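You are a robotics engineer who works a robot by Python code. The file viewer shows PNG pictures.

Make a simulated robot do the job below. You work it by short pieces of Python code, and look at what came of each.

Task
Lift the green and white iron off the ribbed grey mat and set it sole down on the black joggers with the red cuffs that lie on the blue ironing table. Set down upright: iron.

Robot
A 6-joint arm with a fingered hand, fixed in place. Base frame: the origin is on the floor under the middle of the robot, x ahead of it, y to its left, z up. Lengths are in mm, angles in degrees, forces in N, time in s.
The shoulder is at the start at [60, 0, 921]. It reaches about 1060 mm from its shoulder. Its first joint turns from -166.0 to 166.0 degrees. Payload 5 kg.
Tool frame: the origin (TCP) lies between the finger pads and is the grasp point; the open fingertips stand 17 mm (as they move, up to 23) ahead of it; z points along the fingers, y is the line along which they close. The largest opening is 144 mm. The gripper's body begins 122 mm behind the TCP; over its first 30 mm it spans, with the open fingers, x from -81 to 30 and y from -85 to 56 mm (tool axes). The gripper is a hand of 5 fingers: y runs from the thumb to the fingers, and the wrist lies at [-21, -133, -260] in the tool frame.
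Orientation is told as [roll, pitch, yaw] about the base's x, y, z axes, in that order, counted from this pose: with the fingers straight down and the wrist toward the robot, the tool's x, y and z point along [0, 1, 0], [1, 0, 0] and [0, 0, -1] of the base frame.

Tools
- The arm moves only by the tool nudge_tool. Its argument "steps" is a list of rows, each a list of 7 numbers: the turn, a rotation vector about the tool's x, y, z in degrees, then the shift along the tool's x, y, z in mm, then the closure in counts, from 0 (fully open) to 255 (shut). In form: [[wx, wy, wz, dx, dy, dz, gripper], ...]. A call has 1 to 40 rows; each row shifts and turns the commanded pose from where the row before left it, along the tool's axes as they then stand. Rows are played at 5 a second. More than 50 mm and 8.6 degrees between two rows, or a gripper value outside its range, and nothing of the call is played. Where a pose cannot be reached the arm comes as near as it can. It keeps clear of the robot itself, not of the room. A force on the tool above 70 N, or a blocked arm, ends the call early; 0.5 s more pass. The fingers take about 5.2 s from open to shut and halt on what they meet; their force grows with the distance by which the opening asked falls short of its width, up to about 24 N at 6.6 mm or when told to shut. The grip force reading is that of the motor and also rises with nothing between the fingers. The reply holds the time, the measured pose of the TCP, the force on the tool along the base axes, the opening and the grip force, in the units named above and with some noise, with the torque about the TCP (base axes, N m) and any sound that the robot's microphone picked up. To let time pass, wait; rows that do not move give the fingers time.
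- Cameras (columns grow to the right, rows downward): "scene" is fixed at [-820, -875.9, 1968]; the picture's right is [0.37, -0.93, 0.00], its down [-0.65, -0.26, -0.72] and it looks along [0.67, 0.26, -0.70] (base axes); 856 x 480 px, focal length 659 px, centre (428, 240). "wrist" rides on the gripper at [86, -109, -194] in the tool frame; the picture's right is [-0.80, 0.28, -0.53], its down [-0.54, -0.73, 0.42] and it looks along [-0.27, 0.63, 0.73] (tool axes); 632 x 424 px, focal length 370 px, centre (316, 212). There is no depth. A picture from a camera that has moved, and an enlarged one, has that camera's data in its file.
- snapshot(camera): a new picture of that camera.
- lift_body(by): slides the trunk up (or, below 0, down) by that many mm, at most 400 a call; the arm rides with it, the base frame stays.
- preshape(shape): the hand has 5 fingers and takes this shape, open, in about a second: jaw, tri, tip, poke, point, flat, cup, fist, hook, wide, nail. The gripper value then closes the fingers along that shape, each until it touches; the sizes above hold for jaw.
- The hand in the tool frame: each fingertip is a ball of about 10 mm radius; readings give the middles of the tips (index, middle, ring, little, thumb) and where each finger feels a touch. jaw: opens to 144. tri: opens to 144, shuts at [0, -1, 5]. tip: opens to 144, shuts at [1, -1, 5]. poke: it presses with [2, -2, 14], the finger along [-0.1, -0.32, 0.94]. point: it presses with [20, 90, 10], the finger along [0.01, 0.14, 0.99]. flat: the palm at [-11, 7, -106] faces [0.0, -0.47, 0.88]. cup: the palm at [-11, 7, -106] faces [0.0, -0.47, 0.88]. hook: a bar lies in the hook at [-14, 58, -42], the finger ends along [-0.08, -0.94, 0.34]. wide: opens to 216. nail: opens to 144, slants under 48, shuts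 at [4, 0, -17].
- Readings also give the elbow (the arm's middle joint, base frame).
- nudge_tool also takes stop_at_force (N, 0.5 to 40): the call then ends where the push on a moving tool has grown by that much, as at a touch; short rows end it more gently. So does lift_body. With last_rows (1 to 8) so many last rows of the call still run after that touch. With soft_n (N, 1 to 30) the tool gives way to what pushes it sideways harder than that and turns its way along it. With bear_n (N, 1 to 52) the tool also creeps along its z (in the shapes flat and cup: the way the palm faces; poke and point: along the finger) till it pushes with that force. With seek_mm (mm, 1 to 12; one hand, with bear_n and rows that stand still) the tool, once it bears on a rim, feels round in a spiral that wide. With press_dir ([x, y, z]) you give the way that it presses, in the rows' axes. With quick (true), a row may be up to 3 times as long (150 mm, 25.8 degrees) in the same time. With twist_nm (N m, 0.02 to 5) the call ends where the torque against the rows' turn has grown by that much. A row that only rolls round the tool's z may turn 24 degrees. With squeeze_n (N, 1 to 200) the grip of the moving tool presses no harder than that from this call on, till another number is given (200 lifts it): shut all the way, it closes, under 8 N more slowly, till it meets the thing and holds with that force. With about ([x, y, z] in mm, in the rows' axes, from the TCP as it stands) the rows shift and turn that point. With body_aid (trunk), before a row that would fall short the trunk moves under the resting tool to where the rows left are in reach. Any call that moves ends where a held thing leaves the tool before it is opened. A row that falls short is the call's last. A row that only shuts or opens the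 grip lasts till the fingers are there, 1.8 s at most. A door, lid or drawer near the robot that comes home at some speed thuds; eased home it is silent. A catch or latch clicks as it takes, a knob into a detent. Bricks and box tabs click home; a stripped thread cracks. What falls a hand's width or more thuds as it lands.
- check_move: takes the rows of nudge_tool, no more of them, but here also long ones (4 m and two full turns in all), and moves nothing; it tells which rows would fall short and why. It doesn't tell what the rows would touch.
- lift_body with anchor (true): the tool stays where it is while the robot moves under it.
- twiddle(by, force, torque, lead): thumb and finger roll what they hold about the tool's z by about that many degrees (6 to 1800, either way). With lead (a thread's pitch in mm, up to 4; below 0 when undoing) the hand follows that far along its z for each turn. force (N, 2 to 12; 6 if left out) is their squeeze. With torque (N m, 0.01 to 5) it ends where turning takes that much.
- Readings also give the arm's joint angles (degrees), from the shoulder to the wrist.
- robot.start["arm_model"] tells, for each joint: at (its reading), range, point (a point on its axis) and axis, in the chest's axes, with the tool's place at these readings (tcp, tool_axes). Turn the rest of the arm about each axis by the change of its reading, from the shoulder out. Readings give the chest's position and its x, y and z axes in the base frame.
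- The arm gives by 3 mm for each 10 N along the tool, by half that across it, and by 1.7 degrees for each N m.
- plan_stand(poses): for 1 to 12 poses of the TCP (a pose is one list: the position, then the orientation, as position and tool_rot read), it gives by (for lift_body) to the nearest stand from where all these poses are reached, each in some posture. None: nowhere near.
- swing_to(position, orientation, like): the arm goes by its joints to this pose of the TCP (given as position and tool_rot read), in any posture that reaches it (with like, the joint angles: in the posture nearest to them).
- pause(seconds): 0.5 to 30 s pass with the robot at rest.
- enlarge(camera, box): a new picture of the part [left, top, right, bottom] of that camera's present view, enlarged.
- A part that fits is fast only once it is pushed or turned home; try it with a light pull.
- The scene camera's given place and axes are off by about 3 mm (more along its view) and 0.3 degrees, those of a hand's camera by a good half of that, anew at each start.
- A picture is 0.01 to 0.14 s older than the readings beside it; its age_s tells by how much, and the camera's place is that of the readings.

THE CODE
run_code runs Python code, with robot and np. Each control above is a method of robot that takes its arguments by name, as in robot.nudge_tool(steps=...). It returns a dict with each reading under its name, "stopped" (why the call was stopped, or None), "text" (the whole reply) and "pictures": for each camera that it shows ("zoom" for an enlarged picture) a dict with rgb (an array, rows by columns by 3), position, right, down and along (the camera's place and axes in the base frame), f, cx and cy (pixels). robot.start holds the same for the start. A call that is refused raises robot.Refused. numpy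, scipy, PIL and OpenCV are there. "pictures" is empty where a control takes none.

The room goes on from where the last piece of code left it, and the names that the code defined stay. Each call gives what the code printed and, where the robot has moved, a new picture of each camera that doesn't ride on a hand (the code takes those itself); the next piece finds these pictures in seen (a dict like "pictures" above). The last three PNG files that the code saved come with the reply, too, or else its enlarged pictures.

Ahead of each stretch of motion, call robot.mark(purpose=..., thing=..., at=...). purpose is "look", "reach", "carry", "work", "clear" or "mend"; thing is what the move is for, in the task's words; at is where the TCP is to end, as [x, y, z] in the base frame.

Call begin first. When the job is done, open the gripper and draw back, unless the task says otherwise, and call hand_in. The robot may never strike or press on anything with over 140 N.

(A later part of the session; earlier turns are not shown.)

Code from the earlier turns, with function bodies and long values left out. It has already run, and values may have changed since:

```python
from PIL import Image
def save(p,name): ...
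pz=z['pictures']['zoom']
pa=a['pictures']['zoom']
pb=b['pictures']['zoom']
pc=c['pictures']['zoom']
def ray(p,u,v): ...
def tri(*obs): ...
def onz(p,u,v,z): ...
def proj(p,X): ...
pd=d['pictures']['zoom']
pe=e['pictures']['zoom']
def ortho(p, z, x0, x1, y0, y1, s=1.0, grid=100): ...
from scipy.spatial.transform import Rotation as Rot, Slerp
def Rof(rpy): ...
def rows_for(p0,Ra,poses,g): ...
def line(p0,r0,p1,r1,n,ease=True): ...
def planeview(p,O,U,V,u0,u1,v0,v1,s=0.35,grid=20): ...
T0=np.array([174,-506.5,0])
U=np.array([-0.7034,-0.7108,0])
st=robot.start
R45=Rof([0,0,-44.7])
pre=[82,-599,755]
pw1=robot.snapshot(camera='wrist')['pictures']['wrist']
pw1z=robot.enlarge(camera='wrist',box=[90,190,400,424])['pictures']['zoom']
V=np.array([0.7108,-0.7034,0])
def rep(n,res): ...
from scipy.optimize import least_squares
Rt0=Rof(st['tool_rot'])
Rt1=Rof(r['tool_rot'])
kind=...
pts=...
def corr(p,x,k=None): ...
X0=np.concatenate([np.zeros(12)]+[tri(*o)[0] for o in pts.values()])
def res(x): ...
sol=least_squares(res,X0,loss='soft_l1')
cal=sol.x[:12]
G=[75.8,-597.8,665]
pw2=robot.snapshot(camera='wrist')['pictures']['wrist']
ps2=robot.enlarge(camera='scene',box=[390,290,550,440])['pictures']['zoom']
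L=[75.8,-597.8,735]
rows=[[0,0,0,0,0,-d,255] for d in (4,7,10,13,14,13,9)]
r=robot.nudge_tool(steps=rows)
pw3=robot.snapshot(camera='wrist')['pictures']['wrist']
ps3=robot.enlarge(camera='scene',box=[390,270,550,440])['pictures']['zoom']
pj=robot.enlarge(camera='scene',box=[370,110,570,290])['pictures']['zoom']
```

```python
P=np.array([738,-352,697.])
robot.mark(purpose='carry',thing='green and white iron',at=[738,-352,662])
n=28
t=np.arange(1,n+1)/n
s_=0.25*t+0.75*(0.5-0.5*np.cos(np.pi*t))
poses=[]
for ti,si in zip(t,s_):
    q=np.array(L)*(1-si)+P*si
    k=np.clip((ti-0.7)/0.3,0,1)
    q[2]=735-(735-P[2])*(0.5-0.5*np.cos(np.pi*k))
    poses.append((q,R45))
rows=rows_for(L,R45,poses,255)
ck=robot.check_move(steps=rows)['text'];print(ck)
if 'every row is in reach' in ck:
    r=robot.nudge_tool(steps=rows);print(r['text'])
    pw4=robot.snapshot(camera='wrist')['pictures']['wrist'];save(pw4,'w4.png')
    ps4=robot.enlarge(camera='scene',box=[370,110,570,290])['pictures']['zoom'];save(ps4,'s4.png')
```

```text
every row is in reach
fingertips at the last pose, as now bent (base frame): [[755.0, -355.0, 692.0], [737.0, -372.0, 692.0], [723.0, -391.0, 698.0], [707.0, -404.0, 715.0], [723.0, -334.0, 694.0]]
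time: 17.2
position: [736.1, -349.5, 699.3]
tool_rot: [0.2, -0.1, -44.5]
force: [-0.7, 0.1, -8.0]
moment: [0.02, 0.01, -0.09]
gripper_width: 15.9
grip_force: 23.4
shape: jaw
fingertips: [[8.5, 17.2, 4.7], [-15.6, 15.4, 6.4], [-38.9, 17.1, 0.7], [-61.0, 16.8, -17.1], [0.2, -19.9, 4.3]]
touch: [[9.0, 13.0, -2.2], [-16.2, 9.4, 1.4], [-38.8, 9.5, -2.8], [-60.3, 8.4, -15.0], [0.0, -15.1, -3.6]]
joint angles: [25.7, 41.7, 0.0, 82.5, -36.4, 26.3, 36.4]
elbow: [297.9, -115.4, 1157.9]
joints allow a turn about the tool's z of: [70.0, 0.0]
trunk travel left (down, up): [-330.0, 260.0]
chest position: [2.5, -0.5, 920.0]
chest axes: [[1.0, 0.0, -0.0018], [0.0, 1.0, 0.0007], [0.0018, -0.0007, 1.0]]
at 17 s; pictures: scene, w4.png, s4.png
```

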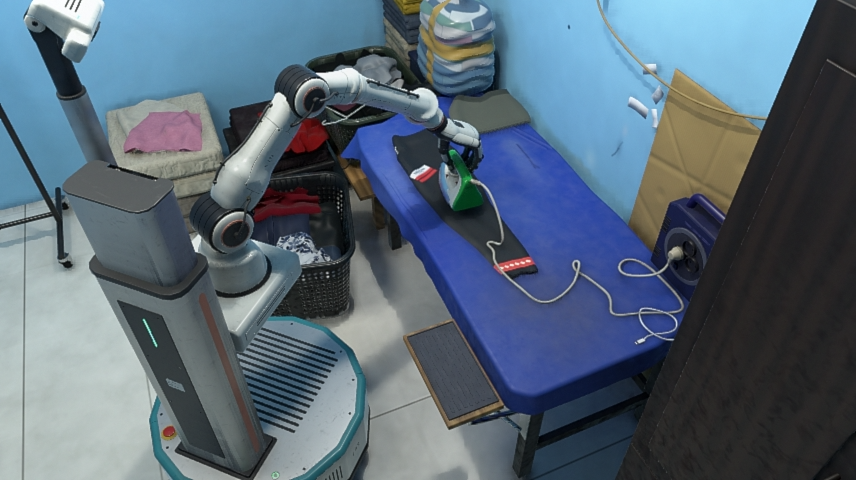

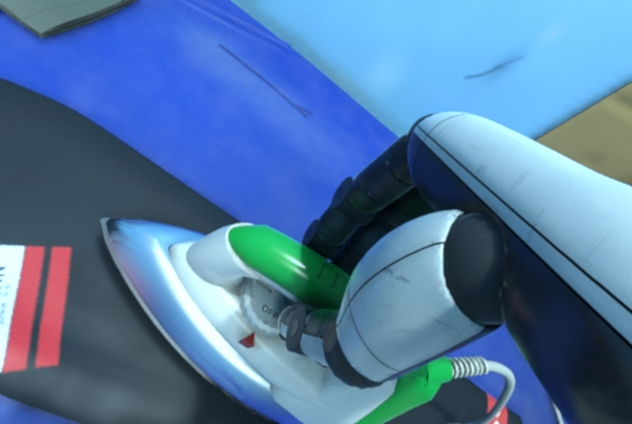

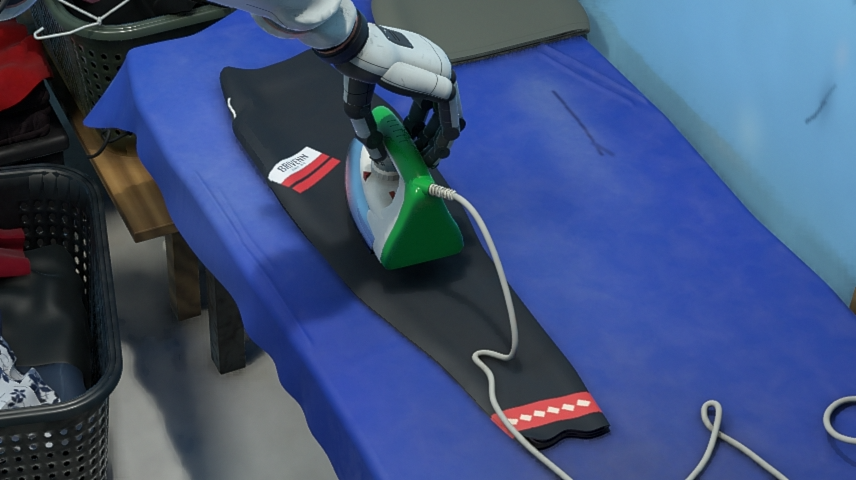

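```python
robot.mark(purpose='carry',thing='green and white iron',at=[738,-352,660])
rows=[[0,0,0,0,0,5,255]]*5+[[0,0,0,0,0,3,255]]*10
r=robot.nudge_tool(steps=rows,stop_at_force=7);print(r['text'])
pw5=robot.snapshot(camera='wrist')['pictures']['wrist'];save(pw5,'w5.png')
ps5=robot.enlarge(camera='scene',box=[400,120,540,240])['pictures']['zoom'];save(ps5,'s5.png')
```

```text
time: 19.8
position: [738.4, -349.8, 663.6]
tool_rot: [-0.1, 0.0, -44.5]
force: [0.4, -0.5, -6.6]
moment: [-0.05, 0.08, -0.07]
gripper_width: 14.6
grip_force: 23.6
shape: jaw
fingertips: [[7.4, 15.9, 5.5], [-15.1, 13.6, 5.2], [-38.5, 15.8, -0.5], [-60.9, 16.0, -17.9], [-1.8, -18.5, 2.3]]
touch: [[9.5, 14.2, -4.0], [-15.3, 7.6, -1.5], [-37.8, 9.1, -4.9], [-61.5, 8.3, -16.7], [-2.5, -14.5, -6.1]]
joint angles: [25.6, 44.9, 0.0, 82.4, -39.9, 23.7, 41.5]
elbow: [307.9, -119.8, 1142.7]
joints allow a turn about the tool's z of: [70.0, 0.0]
trunk travel left (down, up): [-330.0, 260.0]
chest position: [2.5, -0.4, 919.9]
chest axes: [[1.0, 0.0, -0.0018], [0.0, 1.0, 0.0007], [0.0018, -0.0007, 1.0]]
stopped in row 11: the force on the tool changed by as much as was asked; the commanded pose now lies on the row's line, as far along as the tool got
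at 20 s; pictures: scene, w5.png, s5.png
```

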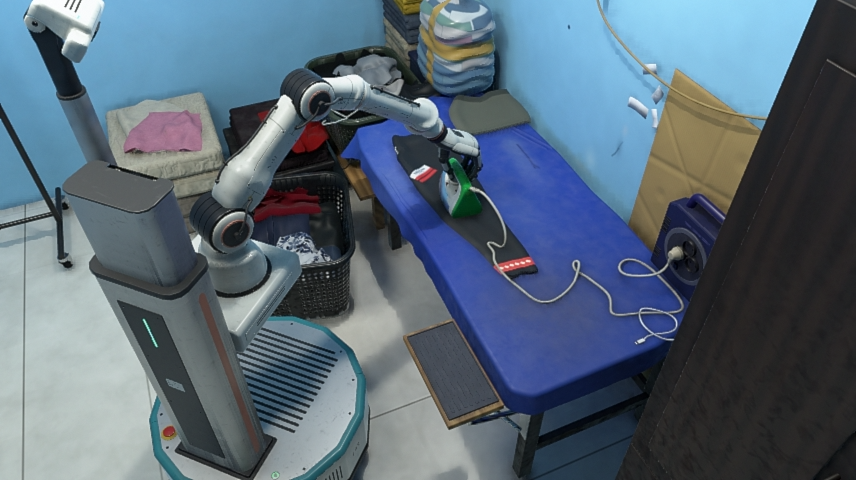

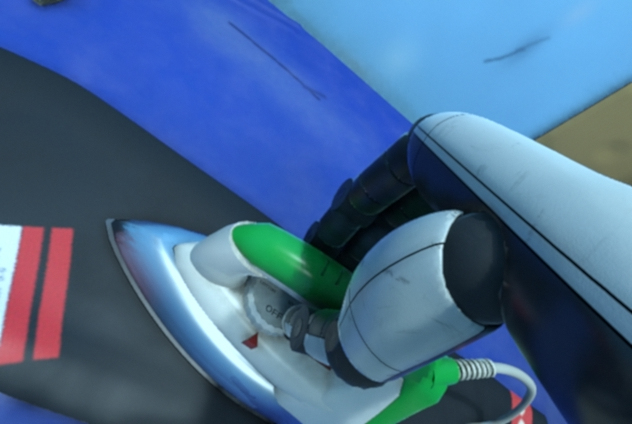

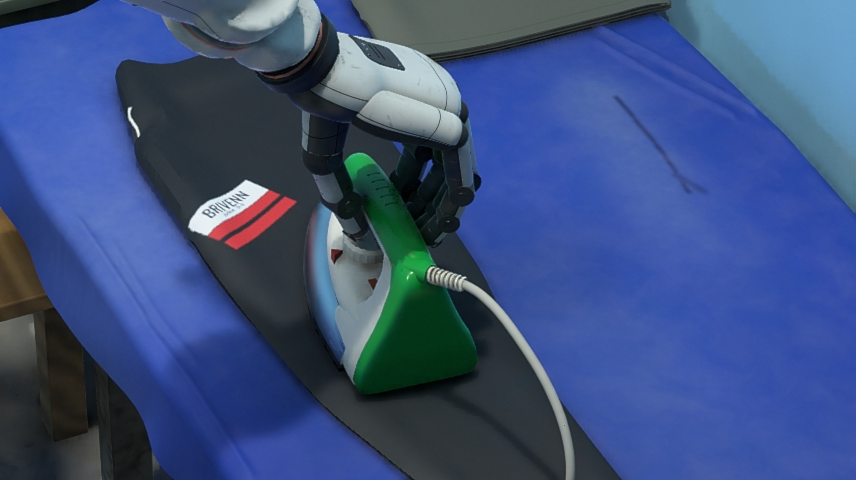

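```python
robot.mark(purpose='carry',thing='green and white iron',at=[738,-351,661])
r=robot.nudge_tool(steps=[[0,0,0,0,0,1.5,255],[0,0,0,0,0,1.0,255]]);print(r['text'])
```

```text
time: 20.7
position: [738.1, -349.1, 662.4]
tool_rot: [0.0, -0.1, -44.5]
force: [-0.3, 0.6, -4.8]
moment: [-0.08, 0.01, -0.04]
gripper_width: 14.6
grip_force: 24.1
shape: jaw
fingertips: [[7.4, 15.9, 5.5], [-15.1, 13.5, 6.1], [-38.5, 15.8, -0.5], [-60.9, 16.0, -17.9], [-1.8, -18.5, 2.3]]
touch: [[8.6, 13.7, -4.3], [-14.6, 7.5, -0.3], [-37.6, 8.9, -5.0], [-60.9, 9.5, -16.1], [-3.5, -14.8, -7.0]]
joint angles: [25.6, 44.9, 0.0, 82.5, -40.3, 23.4, 42.1]
elbow: [307.9, -119.8, 1142.7]
joints allow a turn about the tool's z of: [70.0, 0.0]
trunk travel left (down, up): [-330.0, 260.0]
chest position: [2.4, -0.4, 920.0]
chest axes: [[1.0, 0.0, -0.0017], [0.0, 1.0, 0.0006], [0.0017, -0.0006, 1.0]]
at 21 s; pictures: scene
```

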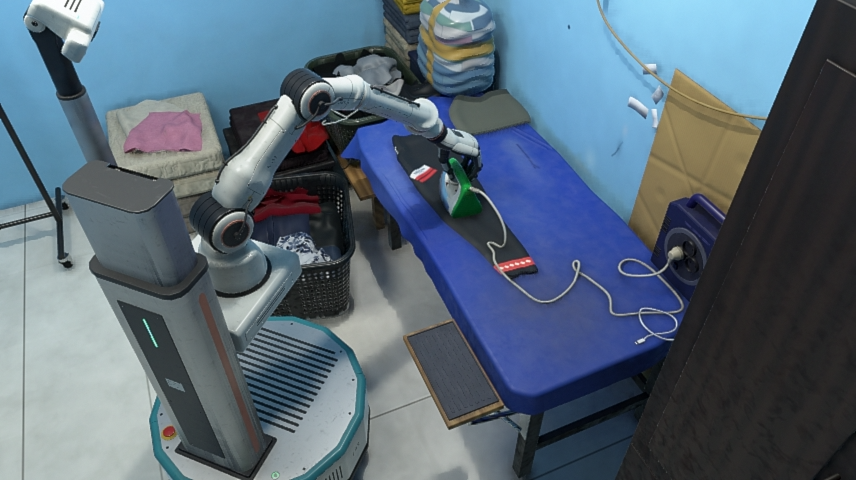

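```python
robot.mark(purpose='clear',thing='green and white iron',at=[738,-351,830])
rows=[[0,0,0,0,0,2,240],[0,0,0,0,0,0,190],[0,0,0,0,0,0,125]]
rows+=[[0,0,0,0,0,-d,g] for d,g in zip((8,14,20,25,28,28,24,15,8),(112,98,84,70,56,42,28,14,0))]
ck=robot.check_move(steps=rows)['text'];print(ck)
if 'every row is in reach' in ck:
    r=robot.nudge_tool(steps=rows);print(r['text'])
    pw6=robot.snapshot(camera='wrist')['pictures']['wrist'];save(pw6,'w6.png')
    ps6=robot.enlarge(camera='scene',box=[400,120,540,240])['pictures']['zoom'];save(ps6,'s6.png')
    ps7=robot.enlarge(camera='scene',box=[340,80,720,440])['pictures']['zoom'];save(ps7,'s7.png')
```

```text
every row is in reach
fingertips at the last pose, as now bent (base frame): [[754.0, -355.0, 824.0], [736.0, -369.0, 823.0], [722.0, -388.0, 829.0], [706.0, -404.0, 847.0], [722.0, -338.0, 826.0]]
time: 25.3
position: [736.9, -350.1, 829.1]
tool_rot: [0.0, 0.0, -44.5]
force: [-0.4, 0.9, -0.4]
moment: [0.02, 0.01, -0.02]
gripper_width: 137.3
grip_force: 0.0
shape: jaw
fingertips: [[9.2, 75.1, 6.8], [-15.3, 82.0, 5.2], [-39.7, 83.9, 0.1], [-60.9, 80.5, -26.1], [0.1, -82.8, 3.1]]
joint angles: [25.5, 33.5, 0.0, 76.3, -30.2, 42.1, 20.2]
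elbow: [264.7, -96.7, 1193.4]
joints allow a turn about the tool's z of: [70.0, -80.0]
trunk travel left (down, up): [-330.0, 260.0]
chest position: [2.1, -0.3, 920.0]
chest axes: [[1.0, 0.0, -0.0014], [0.0, 1.0, 0.0005], [0.0014, -0.0005, 1.0]]
at 26 s; pictures: scene, w6.png, s6.png, s7.png
```

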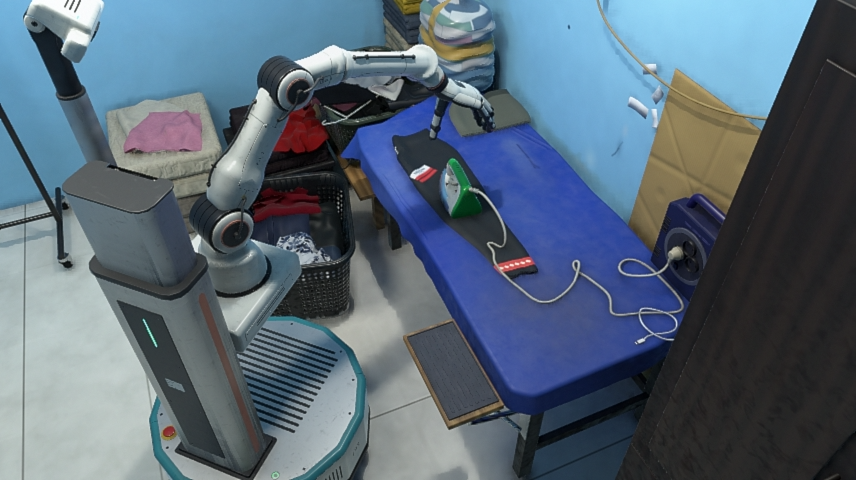

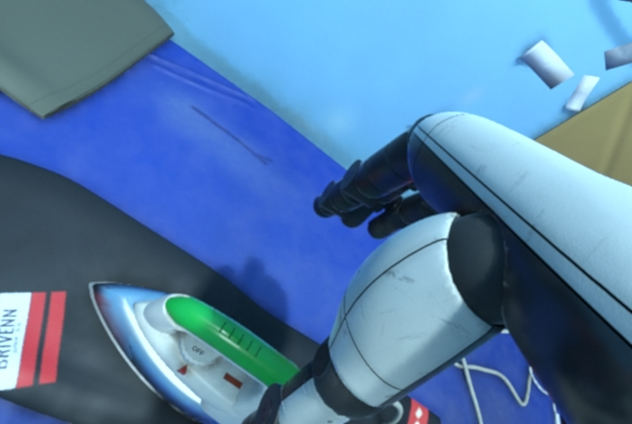

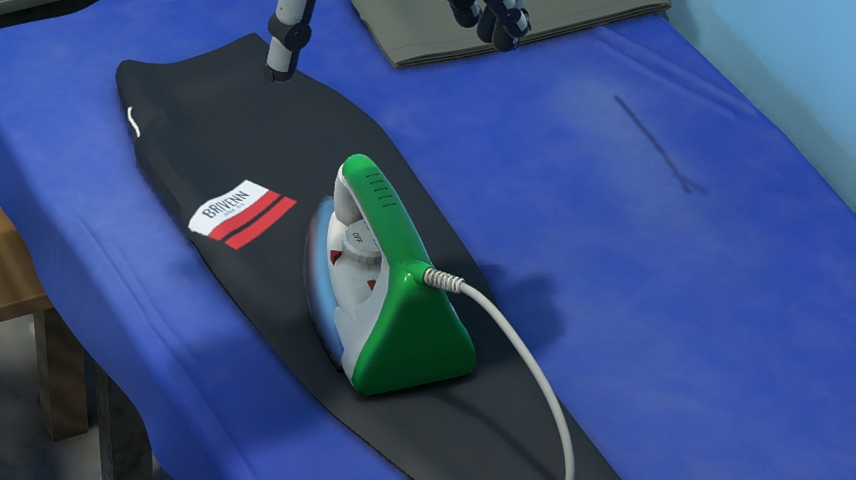

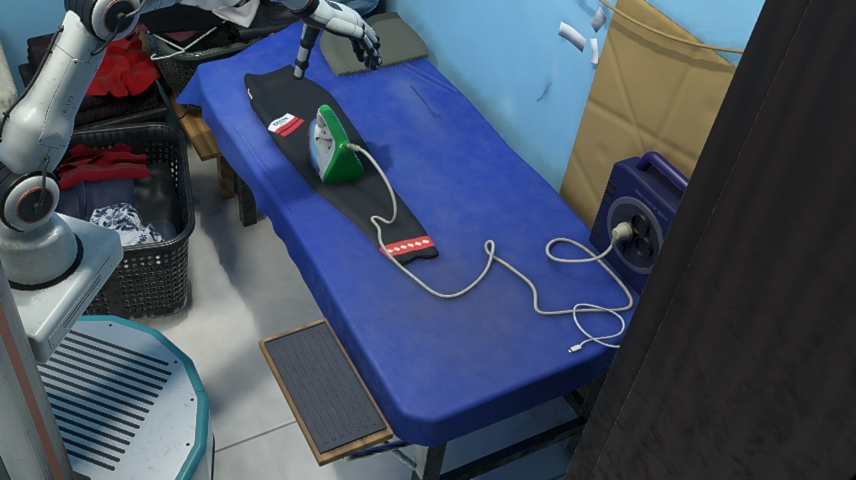

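Request:
hand_in()

```text
Handed in.
```

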